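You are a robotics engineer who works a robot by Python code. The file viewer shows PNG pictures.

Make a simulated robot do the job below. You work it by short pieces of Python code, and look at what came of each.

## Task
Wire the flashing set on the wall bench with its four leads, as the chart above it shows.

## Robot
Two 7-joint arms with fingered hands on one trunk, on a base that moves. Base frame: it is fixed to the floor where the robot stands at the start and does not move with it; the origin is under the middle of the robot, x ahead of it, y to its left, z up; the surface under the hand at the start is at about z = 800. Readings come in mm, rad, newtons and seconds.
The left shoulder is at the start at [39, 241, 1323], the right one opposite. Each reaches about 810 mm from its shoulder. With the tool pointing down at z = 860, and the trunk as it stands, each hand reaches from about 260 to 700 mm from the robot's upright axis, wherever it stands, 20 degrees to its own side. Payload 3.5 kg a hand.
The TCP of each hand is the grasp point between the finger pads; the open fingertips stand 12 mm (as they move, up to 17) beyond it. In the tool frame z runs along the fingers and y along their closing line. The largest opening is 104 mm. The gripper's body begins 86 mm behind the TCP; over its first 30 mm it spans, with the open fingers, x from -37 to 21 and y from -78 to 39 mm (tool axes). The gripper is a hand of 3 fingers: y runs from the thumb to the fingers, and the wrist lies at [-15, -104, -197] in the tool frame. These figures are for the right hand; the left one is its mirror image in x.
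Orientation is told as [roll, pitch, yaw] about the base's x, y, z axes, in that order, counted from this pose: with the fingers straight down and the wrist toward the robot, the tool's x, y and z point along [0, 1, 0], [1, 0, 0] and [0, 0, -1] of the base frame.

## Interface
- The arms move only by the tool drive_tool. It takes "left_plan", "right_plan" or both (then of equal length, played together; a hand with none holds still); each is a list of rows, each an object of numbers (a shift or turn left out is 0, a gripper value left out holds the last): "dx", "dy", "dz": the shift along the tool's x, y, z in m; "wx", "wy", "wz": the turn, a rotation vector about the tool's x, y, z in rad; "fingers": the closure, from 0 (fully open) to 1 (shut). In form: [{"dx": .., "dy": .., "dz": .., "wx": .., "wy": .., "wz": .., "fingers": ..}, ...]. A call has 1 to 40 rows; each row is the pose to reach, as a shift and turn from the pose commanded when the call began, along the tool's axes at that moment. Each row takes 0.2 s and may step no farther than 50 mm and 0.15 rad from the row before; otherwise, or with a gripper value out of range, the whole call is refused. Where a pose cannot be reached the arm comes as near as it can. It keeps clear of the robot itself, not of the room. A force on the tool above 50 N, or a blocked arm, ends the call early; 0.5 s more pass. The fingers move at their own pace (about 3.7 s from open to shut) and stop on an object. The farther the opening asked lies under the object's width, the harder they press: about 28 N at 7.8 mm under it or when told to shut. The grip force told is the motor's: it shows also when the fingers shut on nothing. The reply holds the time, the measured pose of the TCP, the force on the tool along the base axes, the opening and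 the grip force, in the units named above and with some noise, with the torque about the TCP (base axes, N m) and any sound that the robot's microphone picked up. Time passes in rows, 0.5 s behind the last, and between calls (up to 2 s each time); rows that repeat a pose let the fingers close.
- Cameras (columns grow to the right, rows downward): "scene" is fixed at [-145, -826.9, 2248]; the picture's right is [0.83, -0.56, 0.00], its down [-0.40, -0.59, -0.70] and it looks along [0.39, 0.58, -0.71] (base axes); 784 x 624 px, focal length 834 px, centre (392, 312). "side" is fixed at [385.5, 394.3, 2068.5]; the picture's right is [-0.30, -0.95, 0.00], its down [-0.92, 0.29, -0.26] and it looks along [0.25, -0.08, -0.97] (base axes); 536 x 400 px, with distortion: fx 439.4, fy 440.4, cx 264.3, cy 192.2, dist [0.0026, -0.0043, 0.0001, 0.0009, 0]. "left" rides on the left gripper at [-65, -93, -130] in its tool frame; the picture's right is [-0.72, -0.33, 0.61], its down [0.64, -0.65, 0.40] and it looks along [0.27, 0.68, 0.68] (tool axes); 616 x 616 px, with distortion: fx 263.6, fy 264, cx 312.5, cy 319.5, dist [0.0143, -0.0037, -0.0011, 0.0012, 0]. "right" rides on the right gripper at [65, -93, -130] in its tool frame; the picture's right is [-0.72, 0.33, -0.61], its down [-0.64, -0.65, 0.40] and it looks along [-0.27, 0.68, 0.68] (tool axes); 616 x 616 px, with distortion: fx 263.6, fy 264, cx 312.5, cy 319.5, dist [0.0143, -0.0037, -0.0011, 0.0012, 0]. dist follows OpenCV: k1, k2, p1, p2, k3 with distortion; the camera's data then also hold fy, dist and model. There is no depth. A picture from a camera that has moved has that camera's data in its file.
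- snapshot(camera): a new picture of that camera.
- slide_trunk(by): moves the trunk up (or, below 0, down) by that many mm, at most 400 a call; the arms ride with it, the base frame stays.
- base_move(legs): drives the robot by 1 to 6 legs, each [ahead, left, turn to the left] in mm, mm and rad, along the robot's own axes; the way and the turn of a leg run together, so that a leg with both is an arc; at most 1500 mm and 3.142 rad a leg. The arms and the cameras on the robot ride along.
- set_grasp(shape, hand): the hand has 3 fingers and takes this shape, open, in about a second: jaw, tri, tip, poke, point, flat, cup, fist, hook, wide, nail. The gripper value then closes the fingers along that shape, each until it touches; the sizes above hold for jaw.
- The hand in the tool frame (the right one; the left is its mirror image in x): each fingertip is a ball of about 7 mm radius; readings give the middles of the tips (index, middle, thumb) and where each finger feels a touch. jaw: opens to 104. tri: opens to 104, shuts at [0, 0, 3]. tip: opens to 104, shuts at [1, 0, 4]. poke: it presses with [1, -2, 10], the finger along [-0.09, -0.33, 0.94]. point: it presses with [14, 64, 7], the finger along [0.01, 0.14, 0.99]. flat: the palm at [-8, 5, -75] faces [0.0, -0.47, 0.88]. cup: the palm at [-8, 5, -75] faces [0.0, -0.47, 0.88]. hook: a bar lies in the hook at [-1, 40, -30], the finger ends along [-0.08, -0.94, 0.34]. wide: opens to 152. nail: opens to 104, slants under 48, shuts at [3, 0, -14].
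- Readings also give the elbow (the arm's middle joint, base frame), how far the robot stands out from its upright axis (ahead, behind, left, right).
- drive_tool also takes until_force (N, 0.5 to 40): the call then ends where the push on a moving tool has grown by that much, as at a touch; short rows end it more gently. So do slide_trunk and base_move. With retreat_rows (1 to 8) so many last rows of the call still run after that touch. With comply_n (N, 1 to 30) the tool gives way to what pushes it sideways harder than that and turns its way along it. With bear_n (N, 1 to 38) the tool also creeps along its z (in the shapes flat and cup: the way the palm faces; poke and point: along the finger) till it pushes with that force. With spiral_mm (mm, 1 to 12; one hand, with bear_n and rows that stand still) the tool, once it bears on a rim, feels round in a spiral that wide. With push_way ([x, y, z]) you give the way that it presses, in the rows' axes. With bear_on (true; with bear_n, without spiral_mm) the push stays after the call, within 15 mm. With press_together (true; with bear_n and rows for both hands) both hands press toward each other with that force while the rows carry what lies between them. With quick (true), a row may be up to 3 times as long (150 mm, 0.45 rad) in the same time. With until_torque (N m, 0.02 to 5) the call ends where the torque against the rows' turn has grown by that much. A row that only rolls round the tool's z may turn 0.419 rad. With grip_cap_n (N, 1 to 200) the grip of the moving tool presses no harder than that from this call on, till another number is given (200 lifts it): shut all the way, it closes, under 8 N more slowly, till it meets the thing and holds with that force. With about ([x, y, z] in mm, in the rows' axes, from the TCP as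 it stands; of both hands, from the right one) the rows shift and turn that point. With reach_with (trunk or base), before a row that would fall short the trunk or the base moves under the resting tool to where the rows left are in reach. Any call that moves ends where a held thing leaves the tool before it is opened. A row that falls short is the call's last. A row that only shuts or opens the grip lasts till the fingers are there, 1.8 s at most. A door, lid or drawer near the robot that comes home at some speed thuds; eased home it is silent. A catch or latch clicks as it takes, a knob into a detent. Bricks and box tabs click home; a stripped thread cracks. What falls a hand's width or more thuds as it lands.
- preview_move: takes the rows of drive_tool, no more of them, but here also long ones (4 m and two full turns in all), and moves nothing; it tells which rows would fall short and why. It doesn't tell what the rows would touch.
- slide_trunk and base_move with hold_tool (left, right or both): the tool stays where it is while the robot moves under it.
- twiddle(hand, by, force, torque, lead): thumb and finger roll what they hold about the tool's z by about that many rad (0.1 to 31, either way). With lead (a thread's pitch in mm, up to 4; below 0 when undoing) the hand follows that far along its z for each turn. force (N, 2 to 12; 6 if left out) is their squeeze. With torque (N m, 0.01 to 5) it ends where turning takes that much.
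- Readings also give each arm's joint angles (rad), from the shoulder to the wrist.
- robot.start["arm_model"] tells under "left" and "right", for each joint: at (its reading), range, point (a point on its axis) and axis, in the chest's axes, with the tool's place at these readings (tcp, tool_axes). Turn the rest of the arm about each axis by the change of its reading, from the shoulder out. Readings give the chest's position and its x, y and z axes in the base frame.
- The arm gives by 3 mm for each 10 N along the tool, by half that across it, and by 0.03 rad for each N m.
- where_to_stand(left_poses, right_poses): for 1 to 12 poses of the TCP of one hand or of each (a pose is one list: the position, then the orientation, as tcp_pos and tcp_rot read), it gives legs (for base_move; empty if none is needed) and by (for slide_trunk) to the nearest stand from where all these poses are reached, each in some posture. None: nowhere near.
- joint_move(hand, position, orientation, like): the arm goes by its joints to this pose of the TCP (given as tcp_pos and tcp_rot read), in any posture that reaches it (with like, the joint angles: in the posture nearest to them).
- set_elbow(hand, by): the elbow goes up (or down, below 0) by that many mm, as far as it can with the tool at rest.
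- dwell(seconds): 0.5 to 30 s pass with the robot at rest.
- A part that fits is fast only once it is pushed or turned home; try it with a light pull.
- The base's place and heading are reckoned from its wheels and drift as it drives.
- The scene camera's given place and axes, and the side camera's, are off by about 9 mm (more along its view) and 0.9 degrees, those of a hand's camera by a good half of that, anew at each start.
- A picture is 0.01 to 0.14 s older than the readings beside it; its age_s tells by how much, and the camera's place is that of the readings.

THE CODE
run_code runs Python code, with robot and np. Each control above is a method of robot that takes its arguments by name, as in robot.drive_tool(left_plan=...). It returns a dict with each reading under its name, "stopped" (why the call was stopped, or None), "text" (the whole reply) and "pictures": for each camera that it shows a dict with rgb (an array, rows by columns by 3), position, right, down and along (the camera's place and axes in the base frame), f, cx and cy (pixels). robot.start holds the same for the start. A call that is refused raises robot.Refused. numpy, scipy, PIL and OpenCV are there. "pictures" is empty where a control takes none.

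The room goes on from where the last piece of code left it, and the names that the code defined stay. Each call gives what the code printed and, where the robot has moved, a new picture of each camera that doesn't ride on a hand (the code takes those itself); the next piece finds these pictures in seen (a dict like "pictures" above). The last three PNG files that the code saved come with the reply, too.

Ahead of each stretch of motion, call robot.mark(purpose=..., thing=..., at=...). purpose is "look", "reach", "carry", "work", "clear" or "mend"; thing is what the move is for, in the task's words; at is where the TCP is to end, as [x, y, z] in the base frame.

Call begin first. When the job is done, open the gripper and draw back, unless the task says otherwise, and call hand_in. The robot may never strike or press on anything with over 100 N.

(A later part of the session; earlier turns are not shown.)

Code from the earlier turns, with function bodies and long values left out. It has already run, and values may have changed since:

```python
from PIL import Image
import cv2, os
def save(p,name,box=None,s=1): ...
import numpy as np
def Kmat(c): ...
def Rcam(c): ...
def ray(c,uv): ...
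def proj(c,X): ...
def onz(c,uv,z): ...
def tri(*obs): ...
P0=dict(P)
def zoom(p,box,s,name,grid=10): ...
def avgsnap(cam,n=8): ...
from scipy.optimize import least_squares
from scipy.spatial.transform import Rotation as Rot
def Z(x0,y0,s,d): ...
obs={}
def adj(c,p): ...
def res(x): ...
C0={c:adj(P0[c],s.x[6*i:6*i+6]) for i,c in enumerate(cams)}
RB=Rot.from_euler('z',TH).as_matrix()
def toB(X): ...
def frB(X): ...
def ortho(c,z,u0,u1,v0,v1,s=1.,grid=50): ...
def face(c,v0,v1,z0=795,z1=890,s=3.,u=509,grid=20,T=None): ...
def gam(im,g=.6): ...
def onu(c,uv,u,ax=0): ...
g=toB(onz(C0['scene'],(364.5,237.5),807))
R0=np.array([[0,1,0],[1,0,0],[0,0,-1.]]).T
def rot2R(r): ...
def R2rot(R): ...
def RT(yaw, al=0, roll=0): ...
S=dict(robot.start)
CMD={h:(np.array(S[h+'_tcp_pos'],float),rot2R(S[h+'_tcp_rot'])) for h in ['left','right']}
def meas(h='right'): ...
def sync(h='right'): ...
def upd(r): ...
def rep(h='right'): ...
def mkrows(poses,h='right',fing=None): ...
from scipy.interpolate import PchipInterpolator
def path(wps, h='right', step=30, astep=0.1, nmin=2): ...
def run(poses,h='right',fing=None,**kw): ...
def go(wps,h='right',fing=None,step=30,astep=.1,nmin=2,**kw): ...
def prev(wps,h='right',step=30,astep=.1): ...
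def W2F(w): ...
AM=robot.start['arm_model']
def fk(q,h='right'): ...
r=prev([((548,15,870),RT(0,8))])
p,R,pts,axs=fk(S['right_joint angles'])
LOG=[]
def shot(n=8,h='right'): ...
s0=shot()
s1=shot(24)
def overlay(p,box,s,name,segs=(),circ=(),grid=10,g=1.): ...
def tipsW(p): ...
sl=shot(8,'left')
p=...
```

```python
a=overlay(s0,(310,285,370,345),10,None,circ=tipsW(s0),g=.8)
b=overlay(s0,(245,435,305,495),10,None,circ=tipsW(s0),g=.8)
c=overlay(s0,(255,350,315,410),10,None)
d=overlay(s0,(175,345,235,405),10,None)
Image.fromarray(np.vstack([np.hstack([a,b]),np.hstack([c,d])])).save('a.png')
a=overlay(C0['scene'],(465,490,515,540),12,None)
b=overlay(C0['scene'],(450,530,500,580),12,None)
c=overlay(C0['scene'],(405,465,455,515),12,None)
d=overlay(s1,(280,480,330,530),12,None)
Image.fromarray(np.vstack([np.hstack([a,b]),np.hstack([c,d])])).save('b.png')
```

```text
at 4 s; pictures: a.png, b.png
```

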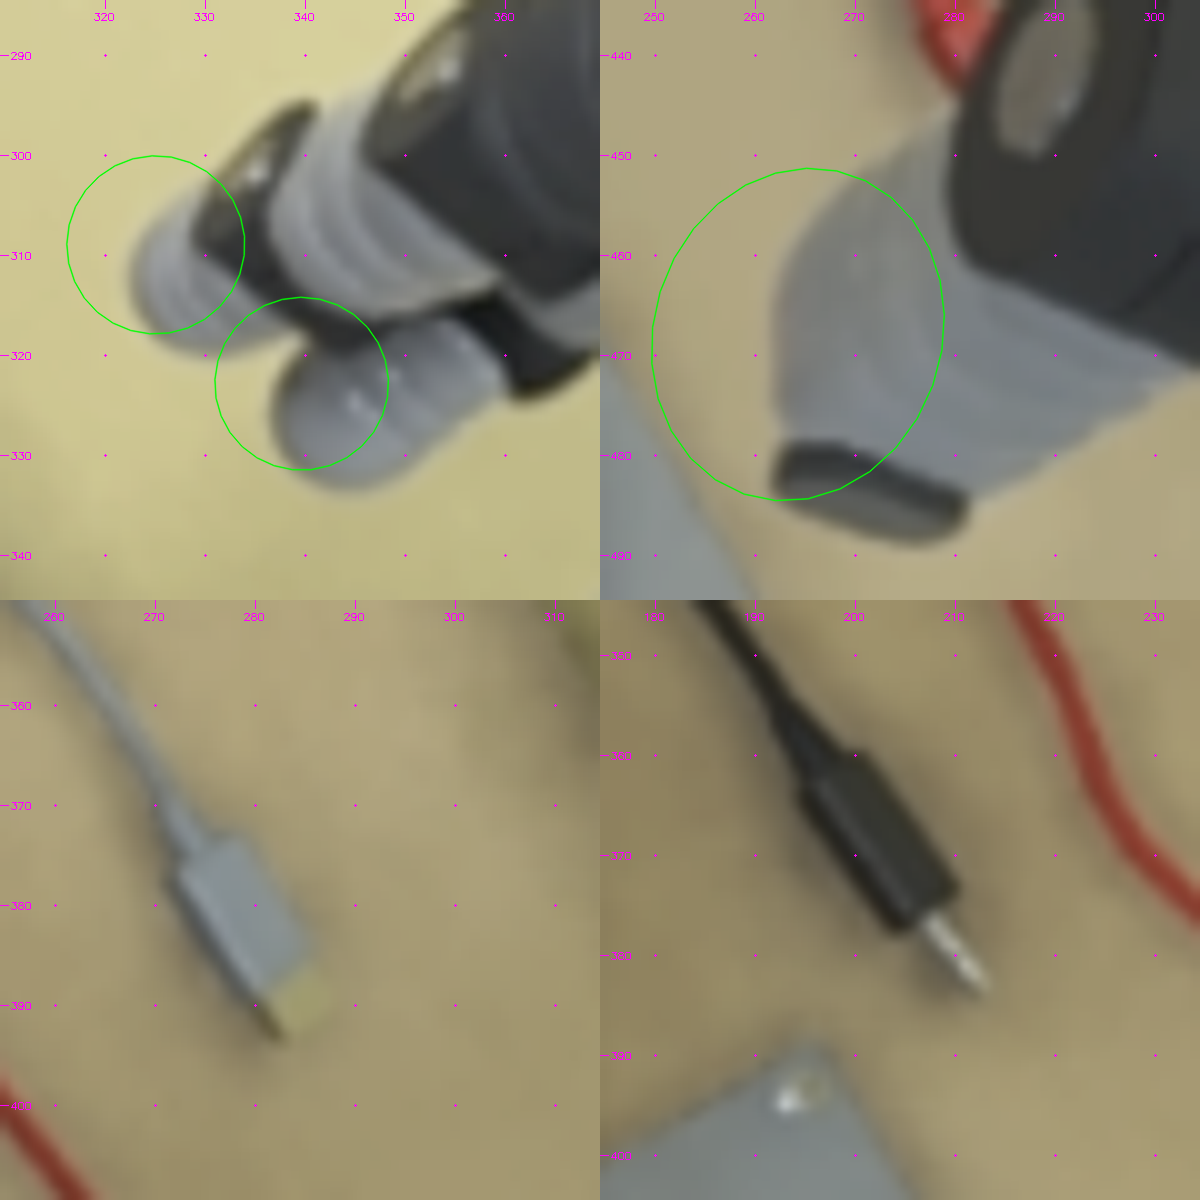

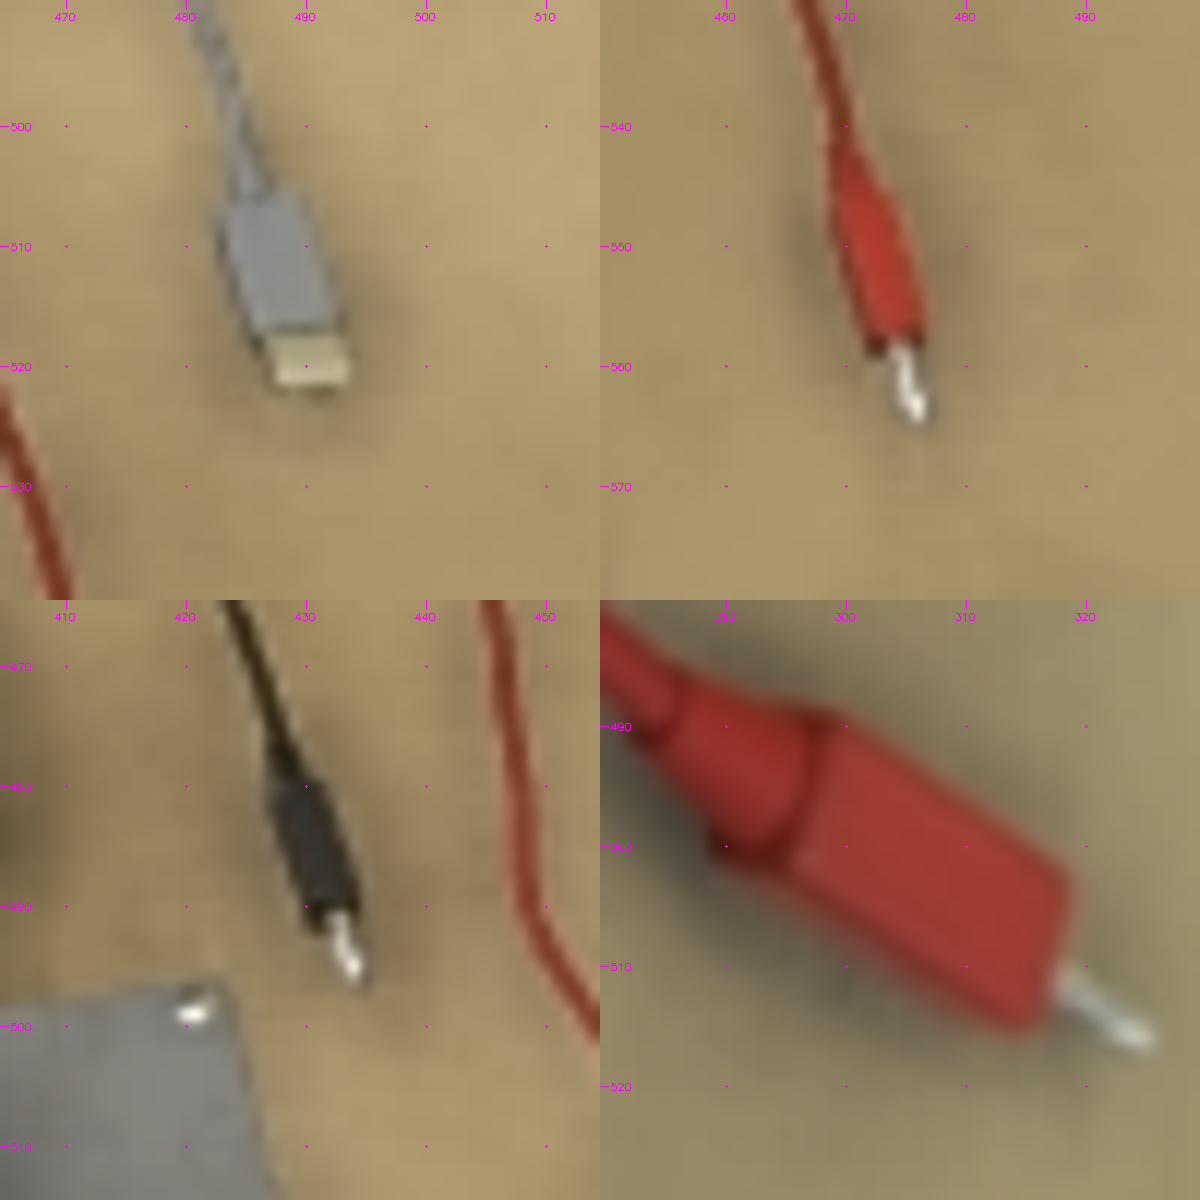

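```python
def adjc(c,p): # offsets in the camera's own axes
    c=dict(c);R=Rcam(c);c['position']=np.array(c['position'])+R.T@p[:3]
    c['right'],c['down'],c['along']=Rot.from_rotvec(p[3:]).as_matrix().T@R;return c
obs['right'].update(m2BL=(194.4,393.6),kpin=(213.2,383.5),gRL=(272.0,376.8),gRR=(278.4,372.6),gFL=(280.5,389.6),gFR=(286.2,385.2),m2c=(195.6,388.2),kC=(203.3,367.9))
obs['scene'].update(m2BL=(420.9,498.6),kpin=(434.2,496.3),rpin=(476.2,564.7),gRL=(483.2,506.3),gRR=(489.6,505.2),gFL=(486.2,517.3),gFR=(492.8,516.4),m2c=(423,496.3))
obs['s1']=dict(m2BL=(35.4,556.6),kpin=(98.3,484.8),rpin=(325.7,516.7),gRL=(248.8,384.8),gRR=(258.7,370.0),gFL=(271.2,403.3),gFR=(279.2,387.4),m2c=(35.5,532),kC=(36.5,462.5))
TIPOBS=[(s0,0,(330.6,312.0),.5),(s0,1,(344.6,325.6),.5),(s1,0,(322.5,348.3),.5),(s0,2,(275.5,470.5),1.5),(s1,2,(298.3,407.5),1.5)]
CAMS=dict(scene=P0['scene'],side=P0['side'],left=P0['left'],right=s0,s1=s1);IDX=dict(scene=0,side=1,left=2,right=3,s1=3)
names=sorted({n for o in obs.values() for n in o});names=[n for n in names if sum(n in o for o in obs.values())>1]
X0=np.array([tri(*[(CAMS[c],obs[c][n]) for c in CAMS if n in obs[c]])[0] for n in names])
def res(x,v=False):
    r=[];X=x[24:].reshape(-1,3)
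    for i in range(4):
        p=x[6*i:6*i+6];k=1 if i<2 else .55;r+=list(p[:3]/(6*k))+list(p[3:]/(0.01*k))
    for c in CAMS:
        cc=adjc(CAMS[c],x[6*IDX[c]:6*IDX[c]+6]);js=[j for j,n in enumerate(names) if n in obs[c]]
        e=proj(cc,X[js])-np.array([obs[c][names[j]] for j in js]);r+=list(e.ravel()/.5)
        if v: print(c,np.abs(e).max(),e.std())
    for p,i,uv,sg in TIPOBS:
        e=proj(adjc(p,x[18:24]),tipsW(p)[i][0])-uv;r+=list(e/sg)
        if v: print(e)
    return np.array(r)
s=least_squares(res,np.r_[np.zeros(24),X0.ravel()],loss='soft_l1',x_scale='jac');res(s.x,True)
print(s.cost,s.x[:24].reshape(4,6));print(np.sqrt(np.diag(np.linalg.inv(s.jac.T@s.jac)))[18:24])
CAL={k:s.x[6*IDX[k]:6*IDX[k]+6].copy() for k in ['scene','side','left','right']}
PT=dict(zip(names,s.x[24:].reshape(-1,3)))
for n in names: print(n,toB(PT[n]).round(1),end='; ')
```

```text
scene 0.8361627164450738 0.2445058128743885
side 0.7073346572652213 0.20904206368181658
left 0.48586001493987396 0.19001597395774955
right 0.8543102193585526 0.27368664733951076
s1 0.29636853953553555 0.10658780935183428
[0.122 0.317]
[0.333 0.191]
[-1.179 -0.359]
[ 0.083 -1.139]
[ 0.835 -0.171]
27.66054868638681 [[ 1.804 -1.494  2.047  0.     0.004  0.002]
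 [ 3.658  0.292 -1.197 -0.003  0.011 -0.004]
 [ 2.114 -2.138  4.905  0.003  0.003  0.   ]
 [-4.683 -3.843 -3.389 -0.006 -0.     0.003]]
[0.448 0.506 1.183 0.002 0.002 0.003]
bbFR [511.2 696.  801.6]; benchBR [ 647.  -186.3  802.7]; btBL [627.3 851.7 871.2]; btFL [511.4 850.5 874.4]; btFR [511.7 693.2 875.8]; cBR [652.9 601.4 961.8]; gFL [541.8   0.6 806.4]; gFR [556.7   0.5 806.5]; gRL [541.6  25.5 806.3]; gRR [555.9  25.2 807.4]; hole [368.3  24.3 817.2]; kC [451.4  93.4 809.9]; kbFR [ 513.  1066.7  804.2]; kpin [453.8  66.3 806. ]; ktBL [ 638.3 1193.2  871.3]; ktBR [ 638.7 1069.2  869.4]; ktFL [ 513.3 1191.6  873. ]; ktFR [ 512.6 1065.7  872.2]; m1BL [397.1 429.1 805.2]; m1BR [395.8 198.2 805. ]; m1FL [249.6 431.1 804.5]; m1FR [249.2 199.1 804.3]; m2BL [425.9  67.5 804.5]; m2BR [ 424.4 -164.1  803.9]; m2FL [219.8  69.5 806.1]; m2c [431.9  73.4 801.7]; rbFR [512.7 889.3 803.4]; rpin [497.7 -92.6 805.9]; rtBL [ 609.9 1035.3  871.7]; rtBR [608.2 888.2 871.3]; rtFL [ 512.8 1035.9  870.4]; rtFR [511.1 889.1 872.6]; sBL [ 268.2 1216.5  809.1]; sBR [267.4 802.2 808.6]; sTR [ 418.6  802.  1062.9]; sbase [457.3 801.6 803.6]; wMINUS [508.3 533.7 840. ]; wbBR [640.9 505.3 804.2]; wbFL [510.4 654.9 799.8]; wbFR [510.9 509.2 801.6]; wscrew [574.  501.7 802.2]; wtBL [642.6 654.9 934.7]; wtBR [641.2 508.1 937.5]; wtFL [511.5 655.9 936.5]; wtFR [511.3 509.2 935.5];
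at 4 s; pictures: none, as the robot has not moved
```

```python
def cshot(n=12,h='right'):
    p=shot(n,h);return adjc(p,CAL[h])
def fshot(k,n=10): return adjc(avgsnap(k,n),CAL[k])
c1=adjc(s1,CAL['right'])
def ontool(c,uv,val,ax=0):
    p,R=c['tcp'];o=R.T@(c['position']-p);d=R.T@ray(c,uv);return o+d*(val-o[ax])/d[ax]
print('DIP face',ontool(c1,(353,356.5),-3),'idx DIP',ontool(c1,(331,326),8),'idx PIP',ontool(c1,(353,303),10))
def boxsegs(c,R,dims,col):
    h=np.array(dims)/2;S_=[]
    for ax in range(3):
        for a in (-1,1):
            for b in (-1,1):
                e=np.zeros(3);o=np.zeros(3);e[ax]=h[ax];o[(ax+1)%3]=a*h[(ax+1)%3];o[(ax+2)%3]=b*h[(ax+2)%3]
                S_.append((c+R@(o-e),c+R@(o+e),col))
    return S_
DIM=dict(grey=((25,15.5,7),(8,12,4.5)))
def plugsegs(f,R,k): # f: centre of the body's front face, R[:,0] toward the nose
    b,n=DIM[k];return boxsegs(f-R[:,0]*b[0]/2,R,b,(0,255,0))+boxsegs(f+R[:,0]*n[0]/2,R,n,(255,0,0))
def RP(yaw,pitch=0,roll=0): return RB@Rot.from_euler('ZYX',[yaw,pitch,roll],degrees=True).as_matrix()
a=overlay(c1,(235,360,295,420),12,None,plugsegs(frB((549.2,.4,803.5)),RP(-89),'grey'));b=overlay(c1,(235,360,295,420),12,None)
Image.fromarray(np.hstack([a,b])).save('a.png')
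def armW(h='right',q=None):
    p,R,pts,axs=fk(S[h+'_joint angles'] if q is None else q,h);C=np.array(S['chest axes']).T;o=np.array(S['chest position'])
    return o+C@p,C@R,pts@C.T+o,axs@C.T
def cyl(c,a,r,hw,col):
    x=np.cross(a,[.1,.2,1]);x/=np.linalg.norm(x);y=np.cross(a,x);T=np.linspace(0,6.283,25);o=[]
    for sg in(-1,1):
        P_=[c+sg*hw*a+r*(x*np.cos(t)+y*np.sin(t)) for t in T];o+=[(P_[i],P_[i+1],col) for i in range(24)]
    return o
p,R,pts,axs=armW();print(p,S['right_tcp_pos'])
sg=cyl(pts[5],axs[5],34,32,(255,0,0))+cyl(pts[3],axs[3],42,38,(255,0,0))+[(pts[3],pts[5],(0,255,0))]
sc=fshot('scene');sd=fshot('side')
overlay(sc,(340,400,540,610),6,'b.png',sg,tipsW(c1),grid=20)
overlay(sd,(410,165,536,290),9,'c.png',sg,tipsW(c1)+[(c1['position'],5,(255,255,0))],grid=20)
```

```text
DIP face [ -3.      4.379 -30.656] idx DIP [  8.     31.821 -11.107] idx PIP [ 10.     41.15  -31.527]
[ 507.727 -205.123  865.598] [508.4, -204.8, 865.2]
at 4 s; pictures: a.png, b.png, c.png
```

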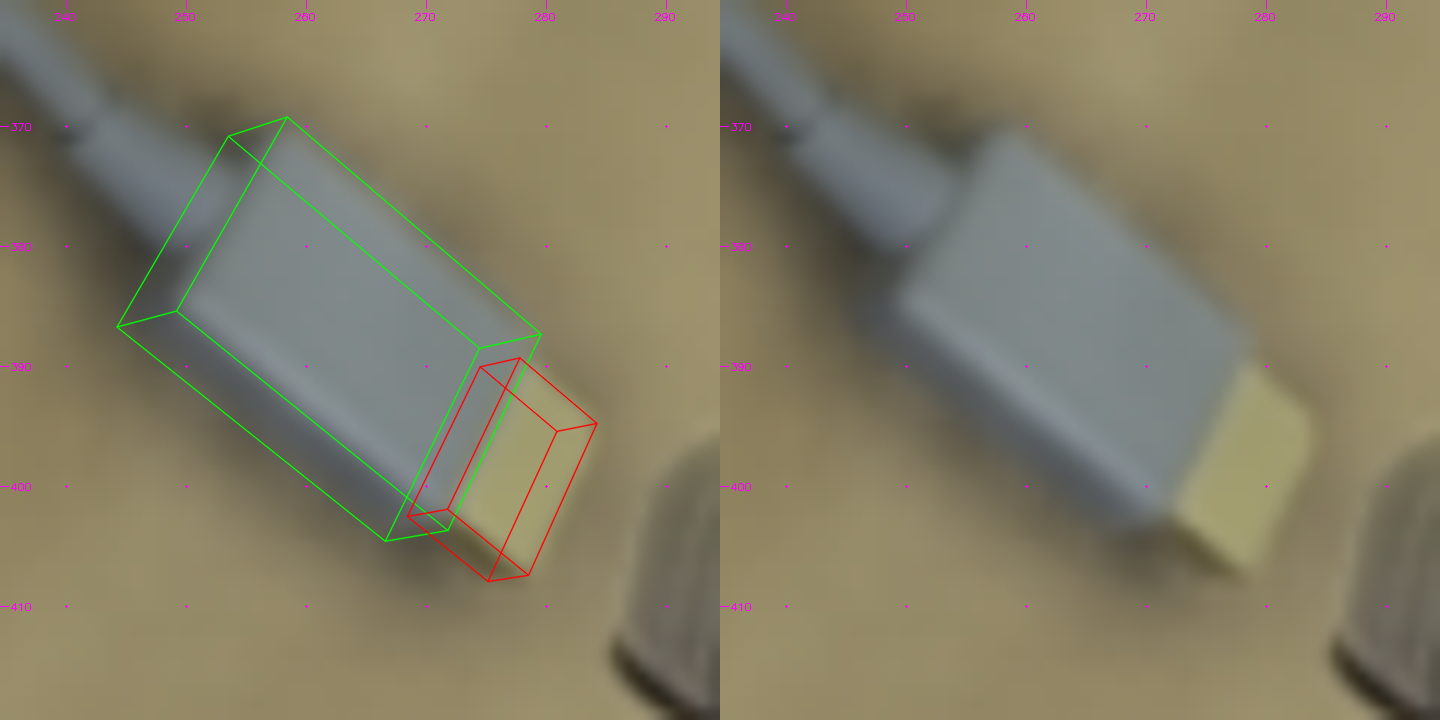

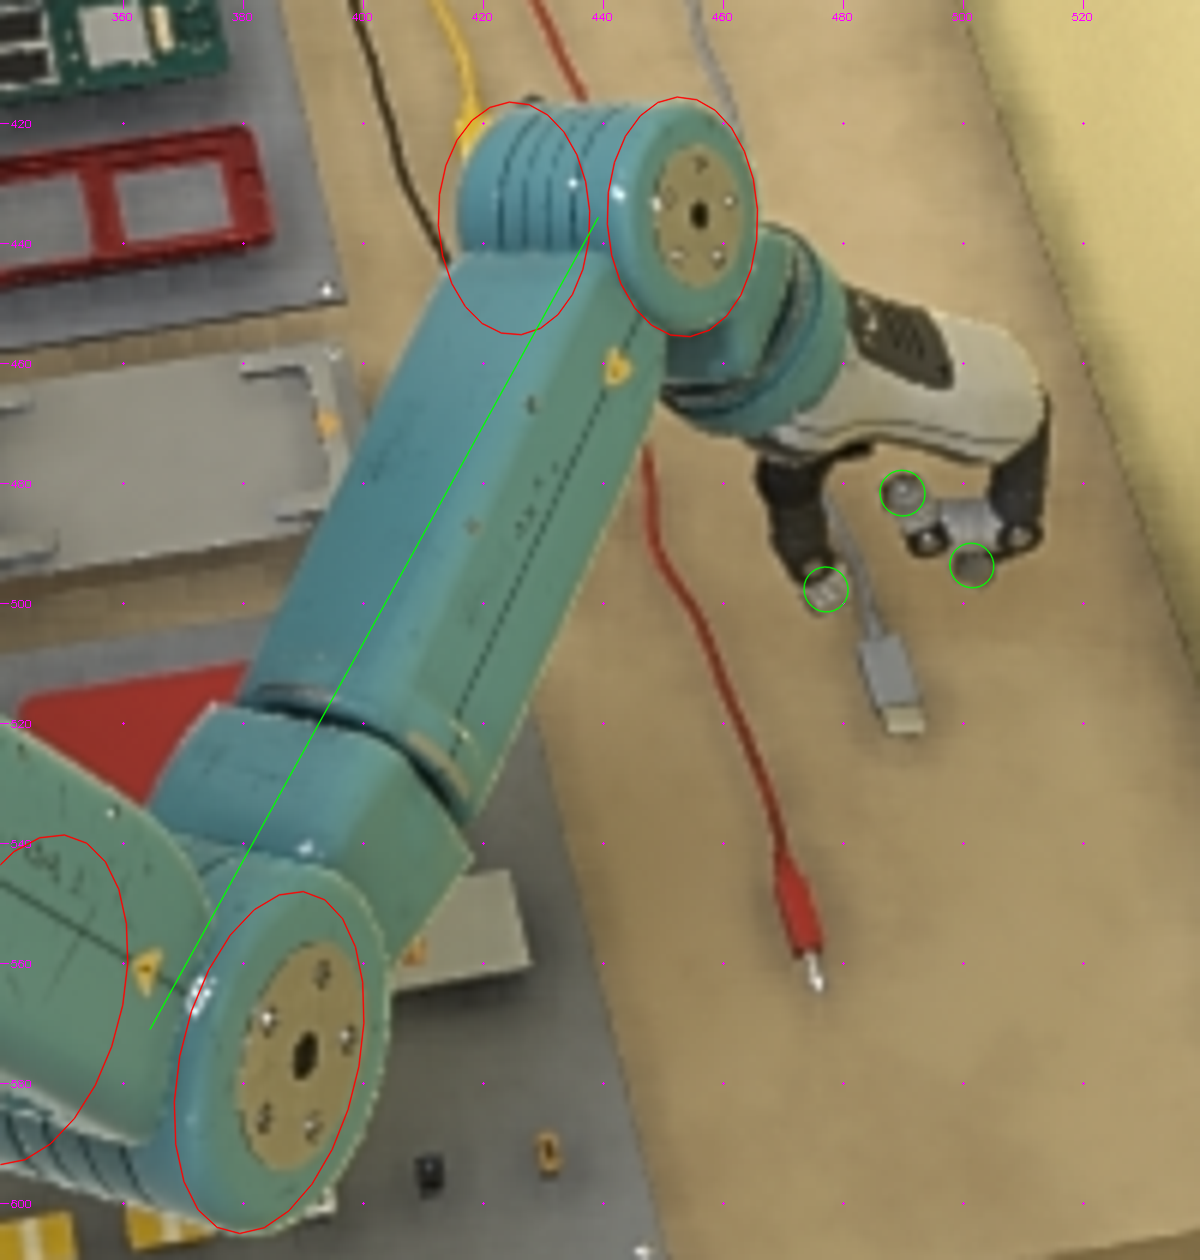

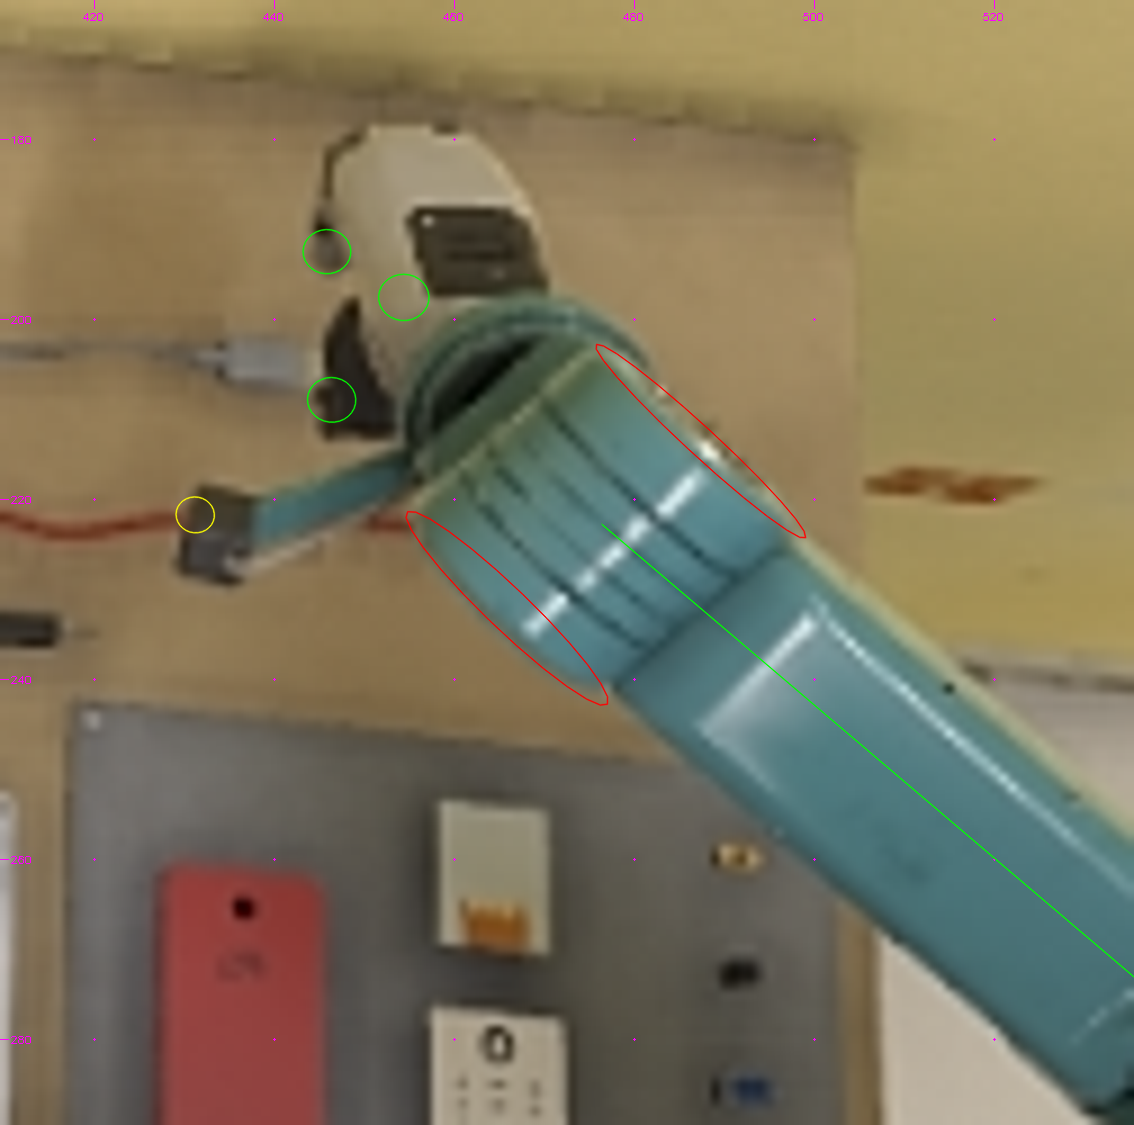

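```python
sc['tcp']=meas()
for x in (-14,-18,-22): print(x,ontool(sc,(494.3,489.4),x),ontool(sc,(509.5,489),x))
for x in (-1,-3,-5): print(ontool(c1,(353,356.5),x))
def chestB(u0,v0,hd,z=1324): # chest pose in bench frame
    Rz=Rot.from_euler('z',hd,degrees=True).as_matrix()
    return np.array([u0,v0,0])+Rz@np.array([18,0,z]),Rz@np.array(robot.start['chest axes']).T
LIM=np.array(AM['right']['range'])
def ik(pB,R,ch,q2=None,q0=None):
    o,C=ch;pt=C.T@(np.array(pB)-o);Rt=C.T@RB.T@R
    q0=np.array(S['right_joint angles'] if q0 is None else q0)
    def f(q):
        p,R_,_,_=fk(q);return np.r_[p-pt,200*Rot.from_matrix(Rt.T@R_).as_rotvec(),(0.3*(q-q0) if q2 is None else np.r_[5*(q[2]-q2),.05*(q-q0)])]
    s=least_squares(f,np.clip(q0,LIM[:,0]+.06,LIM[:,1]-.06),bounds=(LIM[:,0]+.05,LIM[:,1]-.05))
    p,R_,pts,axs=fk(s.x);return s.x,np.linalg.norm(s.fun[:6]),pts@C.T+o
def dstand(X):
    X=np.atleast_2d(X);a=np.array([268,808.]);b=np.array([421,1063.]);Y=X[:,[0,2]]
    t=np.clip((Y-a)@(b-a)/((b-a)@(b-a)),0,1);d=np.linalg.norm(Y-a-t[:,None]*(b-a),axis=1)
    dv=np.maximum(0,np.maximum(802-X[:,1],X[:,1]-1217));return np.hypot(d,dv)
def clear(pts):
    t=np.linspace(0,1,30)[:,None]
    return round(min(dstand(pts[5]+t*(pts[3]-pts[5])))-38),round(min(dstand(pts[3]+t*(pts[1]-pts[3])))-50)
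for hd,z,dv in [(75,1324,500),(75,1500,400),(75,1550,300),(90,1450,450),(90,1500,350),(90,1550,280),(60,1500,300)]:
    for q2 in (0,-.6,-1.2):
        q,e,pts=ik((481,1166,843),RT(90,4),chestB(30,1166-dv,hd,z),q2)
        print(hd,z,dv,q.round(2),round(e,1),pts[1].round(),pts[3].round(),clear(pts))
```

```text
-14 [-14.      3.979 -29.311] [-14.     34.105 -23.239]
-18 [-18.      2.559 -34.23 ] [-18.     32.564 -28.183]
-22 [-22.      1.139 -39.15 ] [-22.     31.023 -33.127]
[ -1.      1.684 -33.376]
[ -3.      4.379 -30.656]
[ -5.      7.074 -27.935]
75 1324 500 [ 0.64  0.19 -0.    0.89  0.39 -0.87 -0.5 ] 0.0 [ 272.  640. 1323.] [ 376.  808. 1093.] (-31, 4)
75 1324 500 [ 0.72  0.43 -0.6   0.89  0.72 -0.72 -0.17] 0.0 [ 272.  640. 1323.] [ 430.  797. 1118.] (0, 5)
75 1324 500 [ 0.92  0.57 -1.2   0.89  1.   -0.54  0.1 ] 0.0 [ 272.  640. 1323.] [ 463.  808. 1158.] (19, 54)
75 1500 400 [ 0.62  0.2   0.    0.2   1.2  -0.3  -1.42] 13.6 [ 272.  740. 1499.] [ 376.  903. 1265.] (4, 157)
75 1500 400 [ 0.64  0.25 -0.6   0.2   1.78 -0.24 -1.4 ] 13.6 [ 272.  740. 1499.] [ 376.  903. 1265.] (4, 157)
75 1500 400 [ 0.68  0.28 -1.2   0.2   2.52 -0.19 -1.56] 13.6 [ 272.  740. 1499.] [ 376.  903. 1265.] (4, 157)
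75 1550 300 [ 0.44  0.24  0.    0.2  -1.36  0.33  1.16] 9.0 [ 272.  840. 1549.] [ 378.  954. 1289.] (7, 180)
75 1550 300 [ 0.46  0.3  -0.6   0.2  -0.67  0.28  1.06] 9.0 [ 272.  840. 1549.] [ 378.  954. 1289.] (7, 180)
75 1550 300 [ 0.5   0.33 -1.2   0.2   0.12  0.26  0.84] 9.0 [ 272.  840. 1549.] [ 378.  954. 1289.] (7, 180)
90 1450 450 [ 0.26  0.43 -0.    0.84  0.76 -0.49 -0.55] 0.0 [ 270.  754. 1449.] [ 396.  839. 1186.] (4, 76)
90 1450 450 [ 0.34  0.65 -0.6   0.84  0.9  -0.3  -0.1 ] 0.0 [ 270.  754. 1449.] [ 441.  848. 1216.] (17, 105)
90 1450 450 [ 0.54  0.78 -1.2   0.84  0.69 -0.14  0.58] 0.0 [ 270.  754. 1449.] [ 463.  874. 1247.] (21, 139)
90 1500 350 [-0.    0.44 -0.    0.92  1.01 -0.33 -0.73] 0.0 [ 270.  854. 1499.] [ 400.  868. 1225.] (9, 114)
90 1500 350 [ 0.09  0.69 -0.6   0.92  0.72 -0.1   0.11] 0.0 [ 270.  854. 1499.] [ 449.  886. 1256.] (19, 145)
90 1500 350 [ 0.31  0.82 -1.2   0.92 -0.94 -0.15  2.21] 0.0 [ 270.  854. 1499.] [ 472.  922. 1283.] (22, 176)
90 1550 280 [-0.03  0.4  -0.    0.66 -1.22  0.26  1.44] 0.0 [ 270.  924. 1549.] [ 389.  931. 1270.] (10, 160)
90 1550 280 [ 0.04  0.58 -0.6   0.66  0.2   0.15  0.57] 0.0 [ 270.  924. 1549.] [ 422.  943. 1287.] (16, 174)
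90 1550 280 [ 0.19  0.68 -1.2   0.66  1.3   0.28 -0.04] 0.0 [ 270.  924. 1549.] [ 440.  970. 1302.] (19, 190)
60 1500 300 [ 0.62  0.09  0.    0.2   1.16 -0.38 -1.59] 0.5 [ 257.  779. 1499.] [ 374.  926. 1261.] (7, 154)
60 1500 300 [ 0.64  0.15 -0.6   0.2   1.73 -0.32 -1.57] 0.5 [ 257.  779. 1499.] [ 374.  926. 1261.] (7, 154)
60 1500 300 [ 0.68  0.18 -1.2   0.2   2.42 -0.27 -1.67] 0.5 [ 257.  779. 1499.] [ 374.  926. 1261.] (7, 154)
at 4 s; pictures: none, as the robot has not moved
```

```python
Rg=RT(1,4)
go([((549.1,19.2,835),Rg),((549.1,19.2,817),Rg)],fing=W2F(25),step=12)
go([((549.1,19.2,807),Rg)],step=1.2,until_force=3)
c2=cshot()
overlay(c2,(245,330,355,440),10,'a.png',plugsegs(frB((549.2,.4,803.5)),RP(-89),'grey'),tipsW(c2))
```

```text
t 5.7 stop None | B [548.4  18.5 818.1] cmd [549.1  19.2 817. ] F [ 0.4 -0.2 -1.1] T [-0.    0.05  0.03] w 23.0 g 0.1
   q [0.408, 0.201, -0.578, 1.337, -0.209, -1.206, 0.981] elbowB [ 262. -195. 1052.] tips [[0.3, 19.5, 4.2], [-8.6, -3.9, -46.8], [-0.2, -20.1, 3.5]] chest z 1323.7
   > right joints allow a turn about the tool's z of: [1.047, -1.92]
t 8.1 stop stopped in row 9 (right hand): the force on the tool changed by as much as was asked; the commanded pose now lies on the row's line, as far along as the tool got | B [548.6  18.3 812.9] cmd [548.6  18.3 812.9] F [-0.6 -1.   0.5] T [-0.01 -0.03  0.  ] w 25.4 g 0.0
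   q [0.408, 0.197, -0.578, 1.312, -0.216, -1.185, 0.986] elbowB [ 262. -197. 1049.] tips [[-0.3, 20.5, 3.9], [-8.6, -3.9, -46.8], [-0.2, -20.1, 3.5]] chest z 1323.7
   > right_touch: [[3.5, 20.8, 12.3], -, -]
   > right joints allow a turn about the tool's z of: [1.047, -1.92]
   > stopped in row 9 (right hand): the force on the tool changed by as much as was asked; the commanded pose now lies on the row's line, as far along as the tool got
at 8 s; pictures: scene, side, a.png
```

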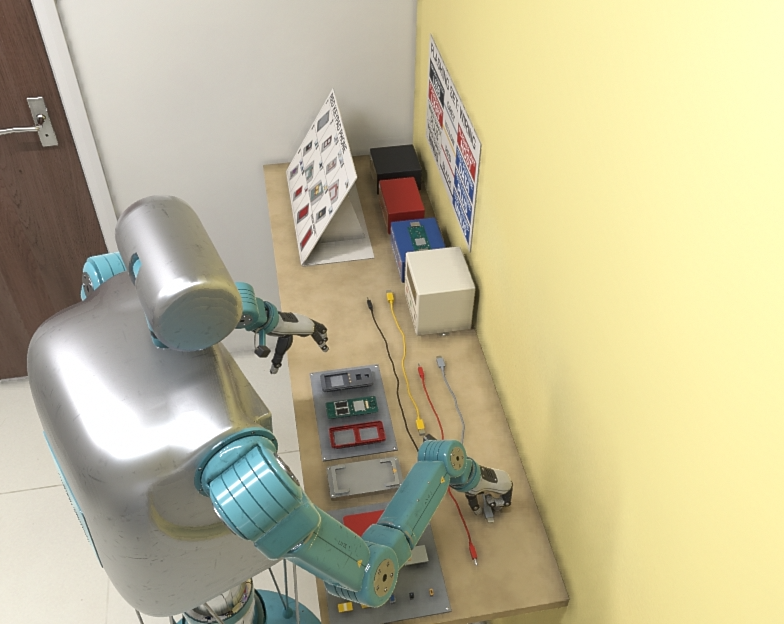

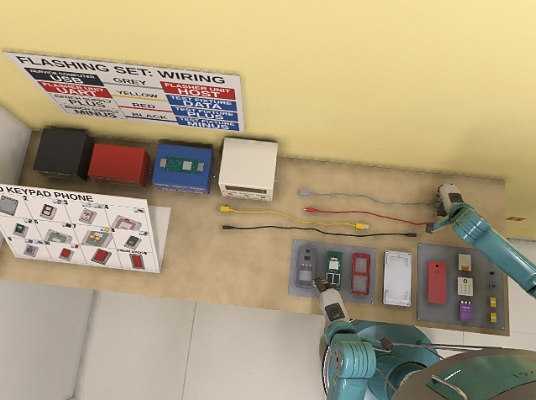

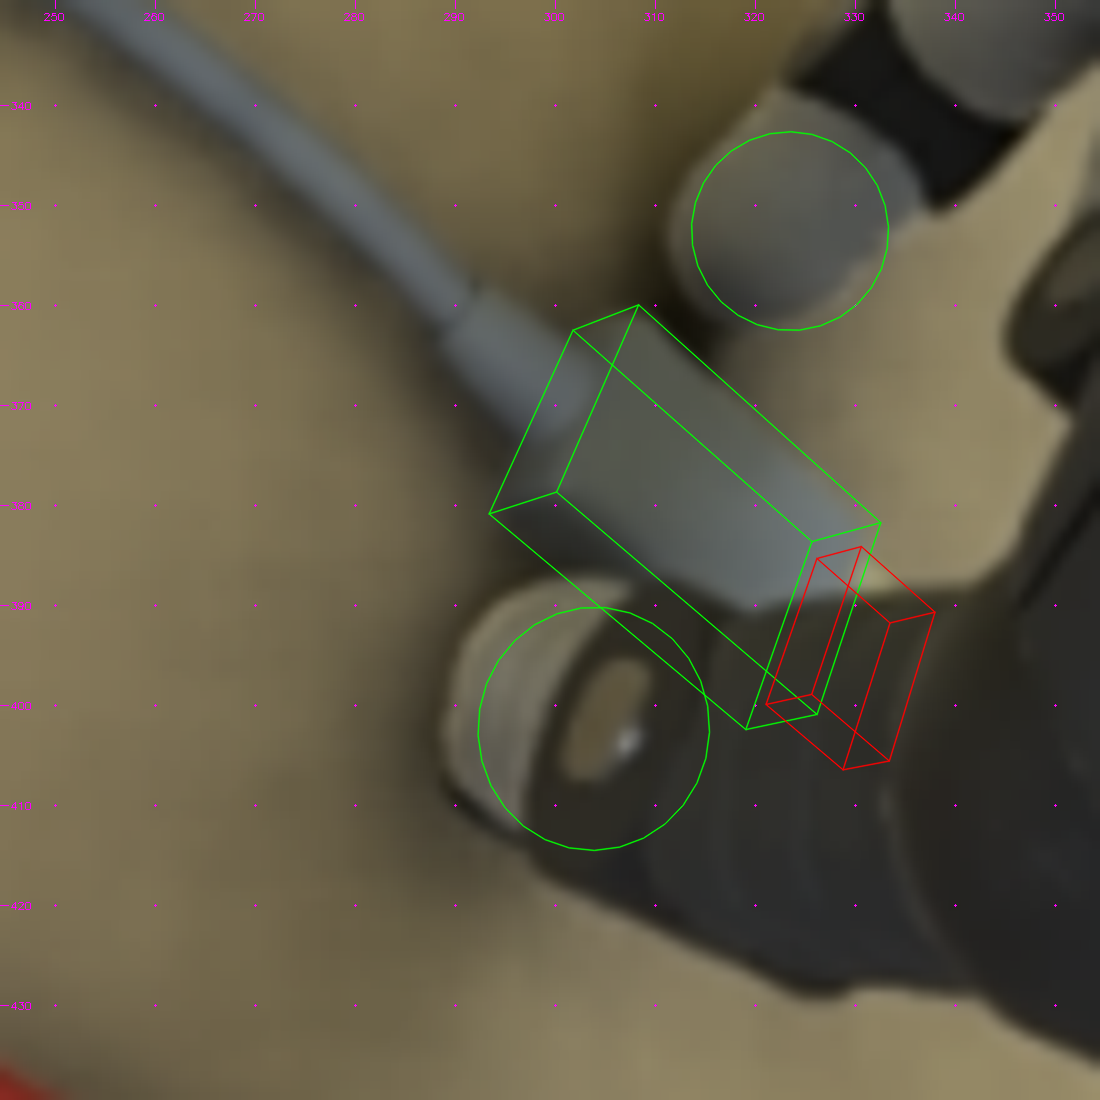

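```python
for i in range(4):
    p=robot.snapshot(camera='right')['pictures']['right'];print(p['position'],p['along'],p['age_s'])
for p in LOG:
    print(p['tcp'][1].T@(p['position']-p['tcp'][0]),Rot.from_matrix(Rcam(p)@p['tcp'][1]).as_rotvec())
print(S['text'])
```

```text
[453.8 -98.8 935.9] [ 0.506 -0.554 -0.661] 0.091
[453.8 -98.8 935.9] [ 0.506 -0.554 -0.661] 0.091
[453.8 -98.8 935.9] [ 0.506 -0.554 -0.661] 0.091
[453.8 -98.8 935.9] [ 0.506 -0.554 -0.661] 0.091
[  63.693  -92.636 -128.7  ] [ 0.678 -0.837 -2.345]
[  63.867  -93.47  -129.82 ] [ 0.679 -0.834 -2.343]
[  63.867  -93.47  -129.82 ] [ 0.679 -0.834 -2.343]
[ -66.129  -91.7   -128.934] [0.679 0.836 2.344]
[  64.497  -92.519 -127.528] [ 0.677 -0.836 -2.346]
time: 8.1
left_tcp_pos: [338.9, 230.0, 962.3]
left_tcp_rot: [-0.001, 0.0, 0.0]
left_contact_force: [0.1, 0.1, -0.3]
left_ft_torque: [-0.01, 0.0, -0.01]
left_width: 103.3
left_gripper_force: 0.1
left_shape: jaw
left_fingertips: [[-6.0, 57.4, 2.6], [11.4, 57.8, 3.9], [0.1, -59.6, 1.5]]
left_joint angles: [-0.173, 0.382, -0.175, 2.433, 0.105, -1.508, 0.4]
left_elbow: [4.3, 346.8, 1043.8]
right_tcp_pos: [510.4, -202.0, 812.9]
right_tcp_rot: [-0.071, 0.004, -0.396]
right_contact_force: [-1.0, -0.7, 0.5]
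right_ft_torque: [-0.02, -0.02, 0.0]
right_width: 25.4
right_gripper_force: 0.0
right_shape: tip
right_fingertips: [[-0.3, 20.5, 3.9], [-8.6, -3.9, -46.8], [-0.2, -20.1, 3.5]]
right_touch: [[3.5, 20.8, 12.3], -, -]
right_joint angles: [0.408, 0.197, -0.578, 1.312, -0.216, -1.185, 0.986]
right_elbow: [161.7, -285.4, 1049.2]
right joints allow a turn about the tool's z of: [1.047, -1.92]
trunk travel left (down, up): [-418.0, 336.0]
robot x, y, heading: [0.6, 1.8, -0.002]
stands out: [558.0, 240.0, 412.0, 356.0]
chest position: [18.5, 0.3, 1323.7]
chest axes: [[0.9986, 0.0, -0.0524], [0.0, 1.0, 0.0], [0.0524, 0.0, 0.9986]]
stopped in row 9 (right hand): the force on the tool changed by as much as was asked; the commanded pose now lies on the row's line, as far along as the tool got
at 8 s; pictures: none, as the robot has not moved
```

```python
CIT=np.array([63.9,-92.8,-128.9]);RCIT=Rot.from_rotvec([0.6782,-0.836,-2.3445]).as_matrix()
def cshot(n=12,h='right'):
    p=shot(n,h);R=Rcam(p).T@RCIT;p['tcp_read']=p['tcp'];p['tcp']=(p['position']-R@CIT,R)
    return adjc(p,CAL[h])
run([CMD['right']]*9,fing=[W2F(25)]*3+[1.0]*6,bear_n=4,grip_cap_n=20)
c3=cshot();print(toB(c3['tcp'][0]))
overlay(c3,(265,330,355,430),10,'a.png',plugsegs(frB((549.2,.4,803.5)),RP(-89),'grey'),tipsW(c3))
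```

```text
t 11.1 stop None | B [551.2  18.4 813.1] cmd [551.2  18.4 813.1] F [-1.2 -0.5  5.4] T [0.   0.07 0.04] w 10.3 g 20.0
   q [0.408, 0.197, -0.578, 1.312, -0.22, -1.182, 0.988] elbowB [ 264. -197. 1051.] tips [[1.4, 12.2, 3.5], [-9.5, -2.9, -58.4], [-1.6, -11.0, 1.9]] chest z 1323.8
   > right_mean force: [-0.72, 0.19, 4.07]
   > right_touch: [[0.6, 8.6, 4.1], -, [-1.2, -7.6, 5.6]]
   > right joints allow a turn about the tool's z of: [1.047, -1.92]
[551.46   21.127 812.469]
at 11 s; pictures: scene, side, a.png
```

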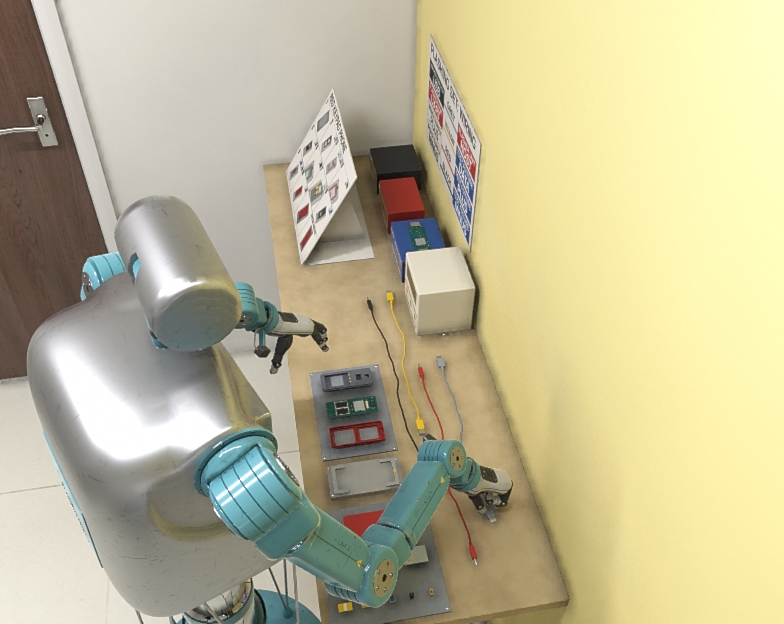

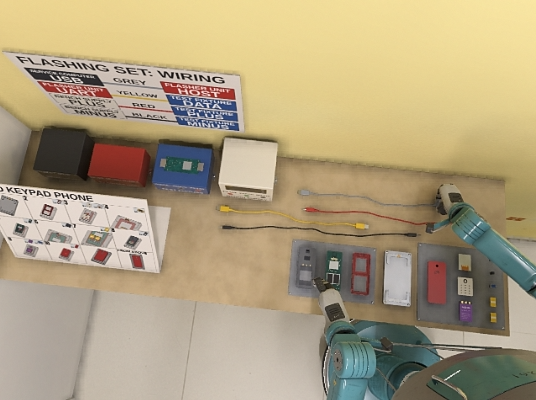

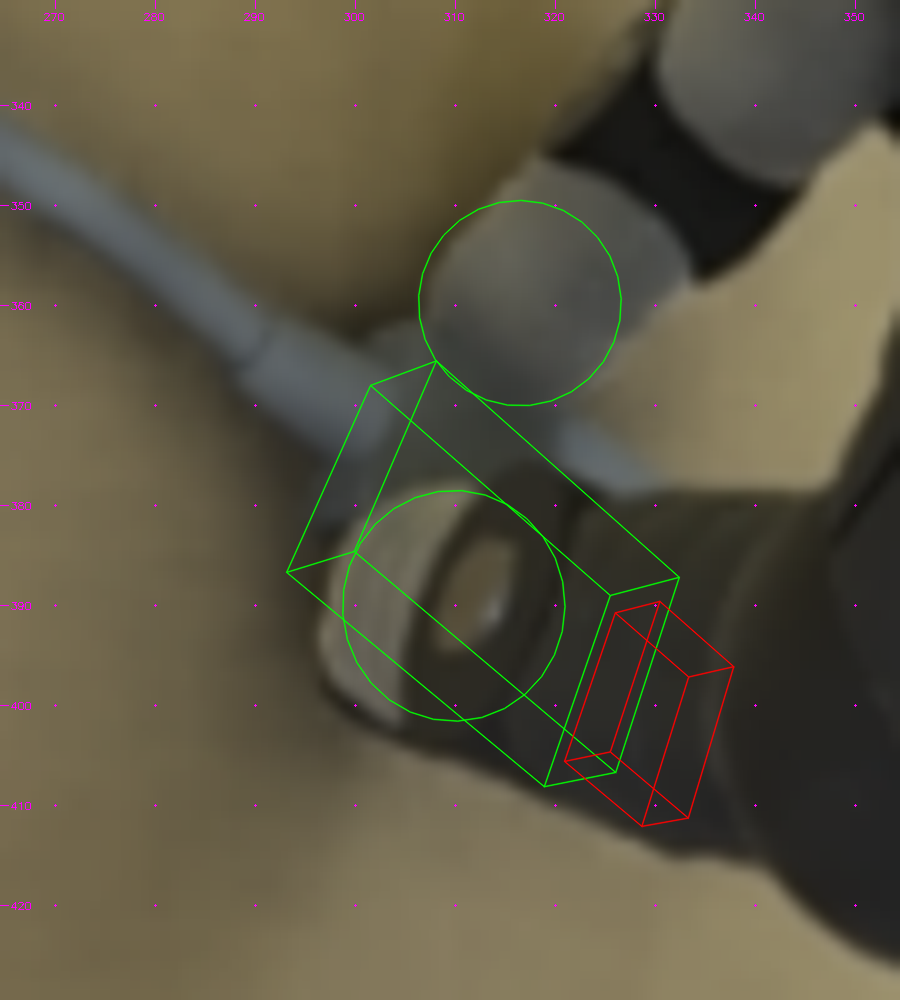

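```python
robot.mark(purpose='carry',thing='grey lead, first plug, to the flasher unit HOST',at=frB((480,960,843)).round().tolist())
pB=toB(CMD['right'][0])
go([(pB+[0,2,15],Rg),(pB+[0,10,45],Rg)],step=8)
c4=cshot(20);sc=fshot('scene',20);sd=fshot('side',20);print(toB(c4['tcp'][0]))
def around(c,X,r,s,name=None,**kw):
    u,v=proj(c,X).round().astype(int);return overlay(c,(u-r,v-r,u+r,v+r),s,name,**kw)
X=c4['tcp'][0]
Image.fromarray(np.hstack([around(c4,X,40,8,g=.7),around(sc,X,20,16),around(sd,X,20,16)])).save('a.png')
```

```text
t 12.9 stop None | B [547.   27.3 855.9] cmd [551.2  28.4 858.1] F [ 0.8  0.4 -0.8] T [-0.05  0.01  0.02] w 8.2 g 19.6
   q [0.422, 0.201, -0.562, 1.452, -0.194, -1.321, 0.929] elbowB [ 269. -194. 1052.] tips [[1.7, 6.1, 1.9], [-8.8, -2.4, -57.7], [-1.3, -11.0, 1.7]] chest z 1323.7
   > right_touch: [[0.9, 2.4, 5.3], -, [-3.0, -10.1, 9.1]]
   > right joints allow a turn about the tool's z of: [1.222, -2.094]
[547.36   28.333 855.197]
at 13 s; pictures: scene, side, a.png
```

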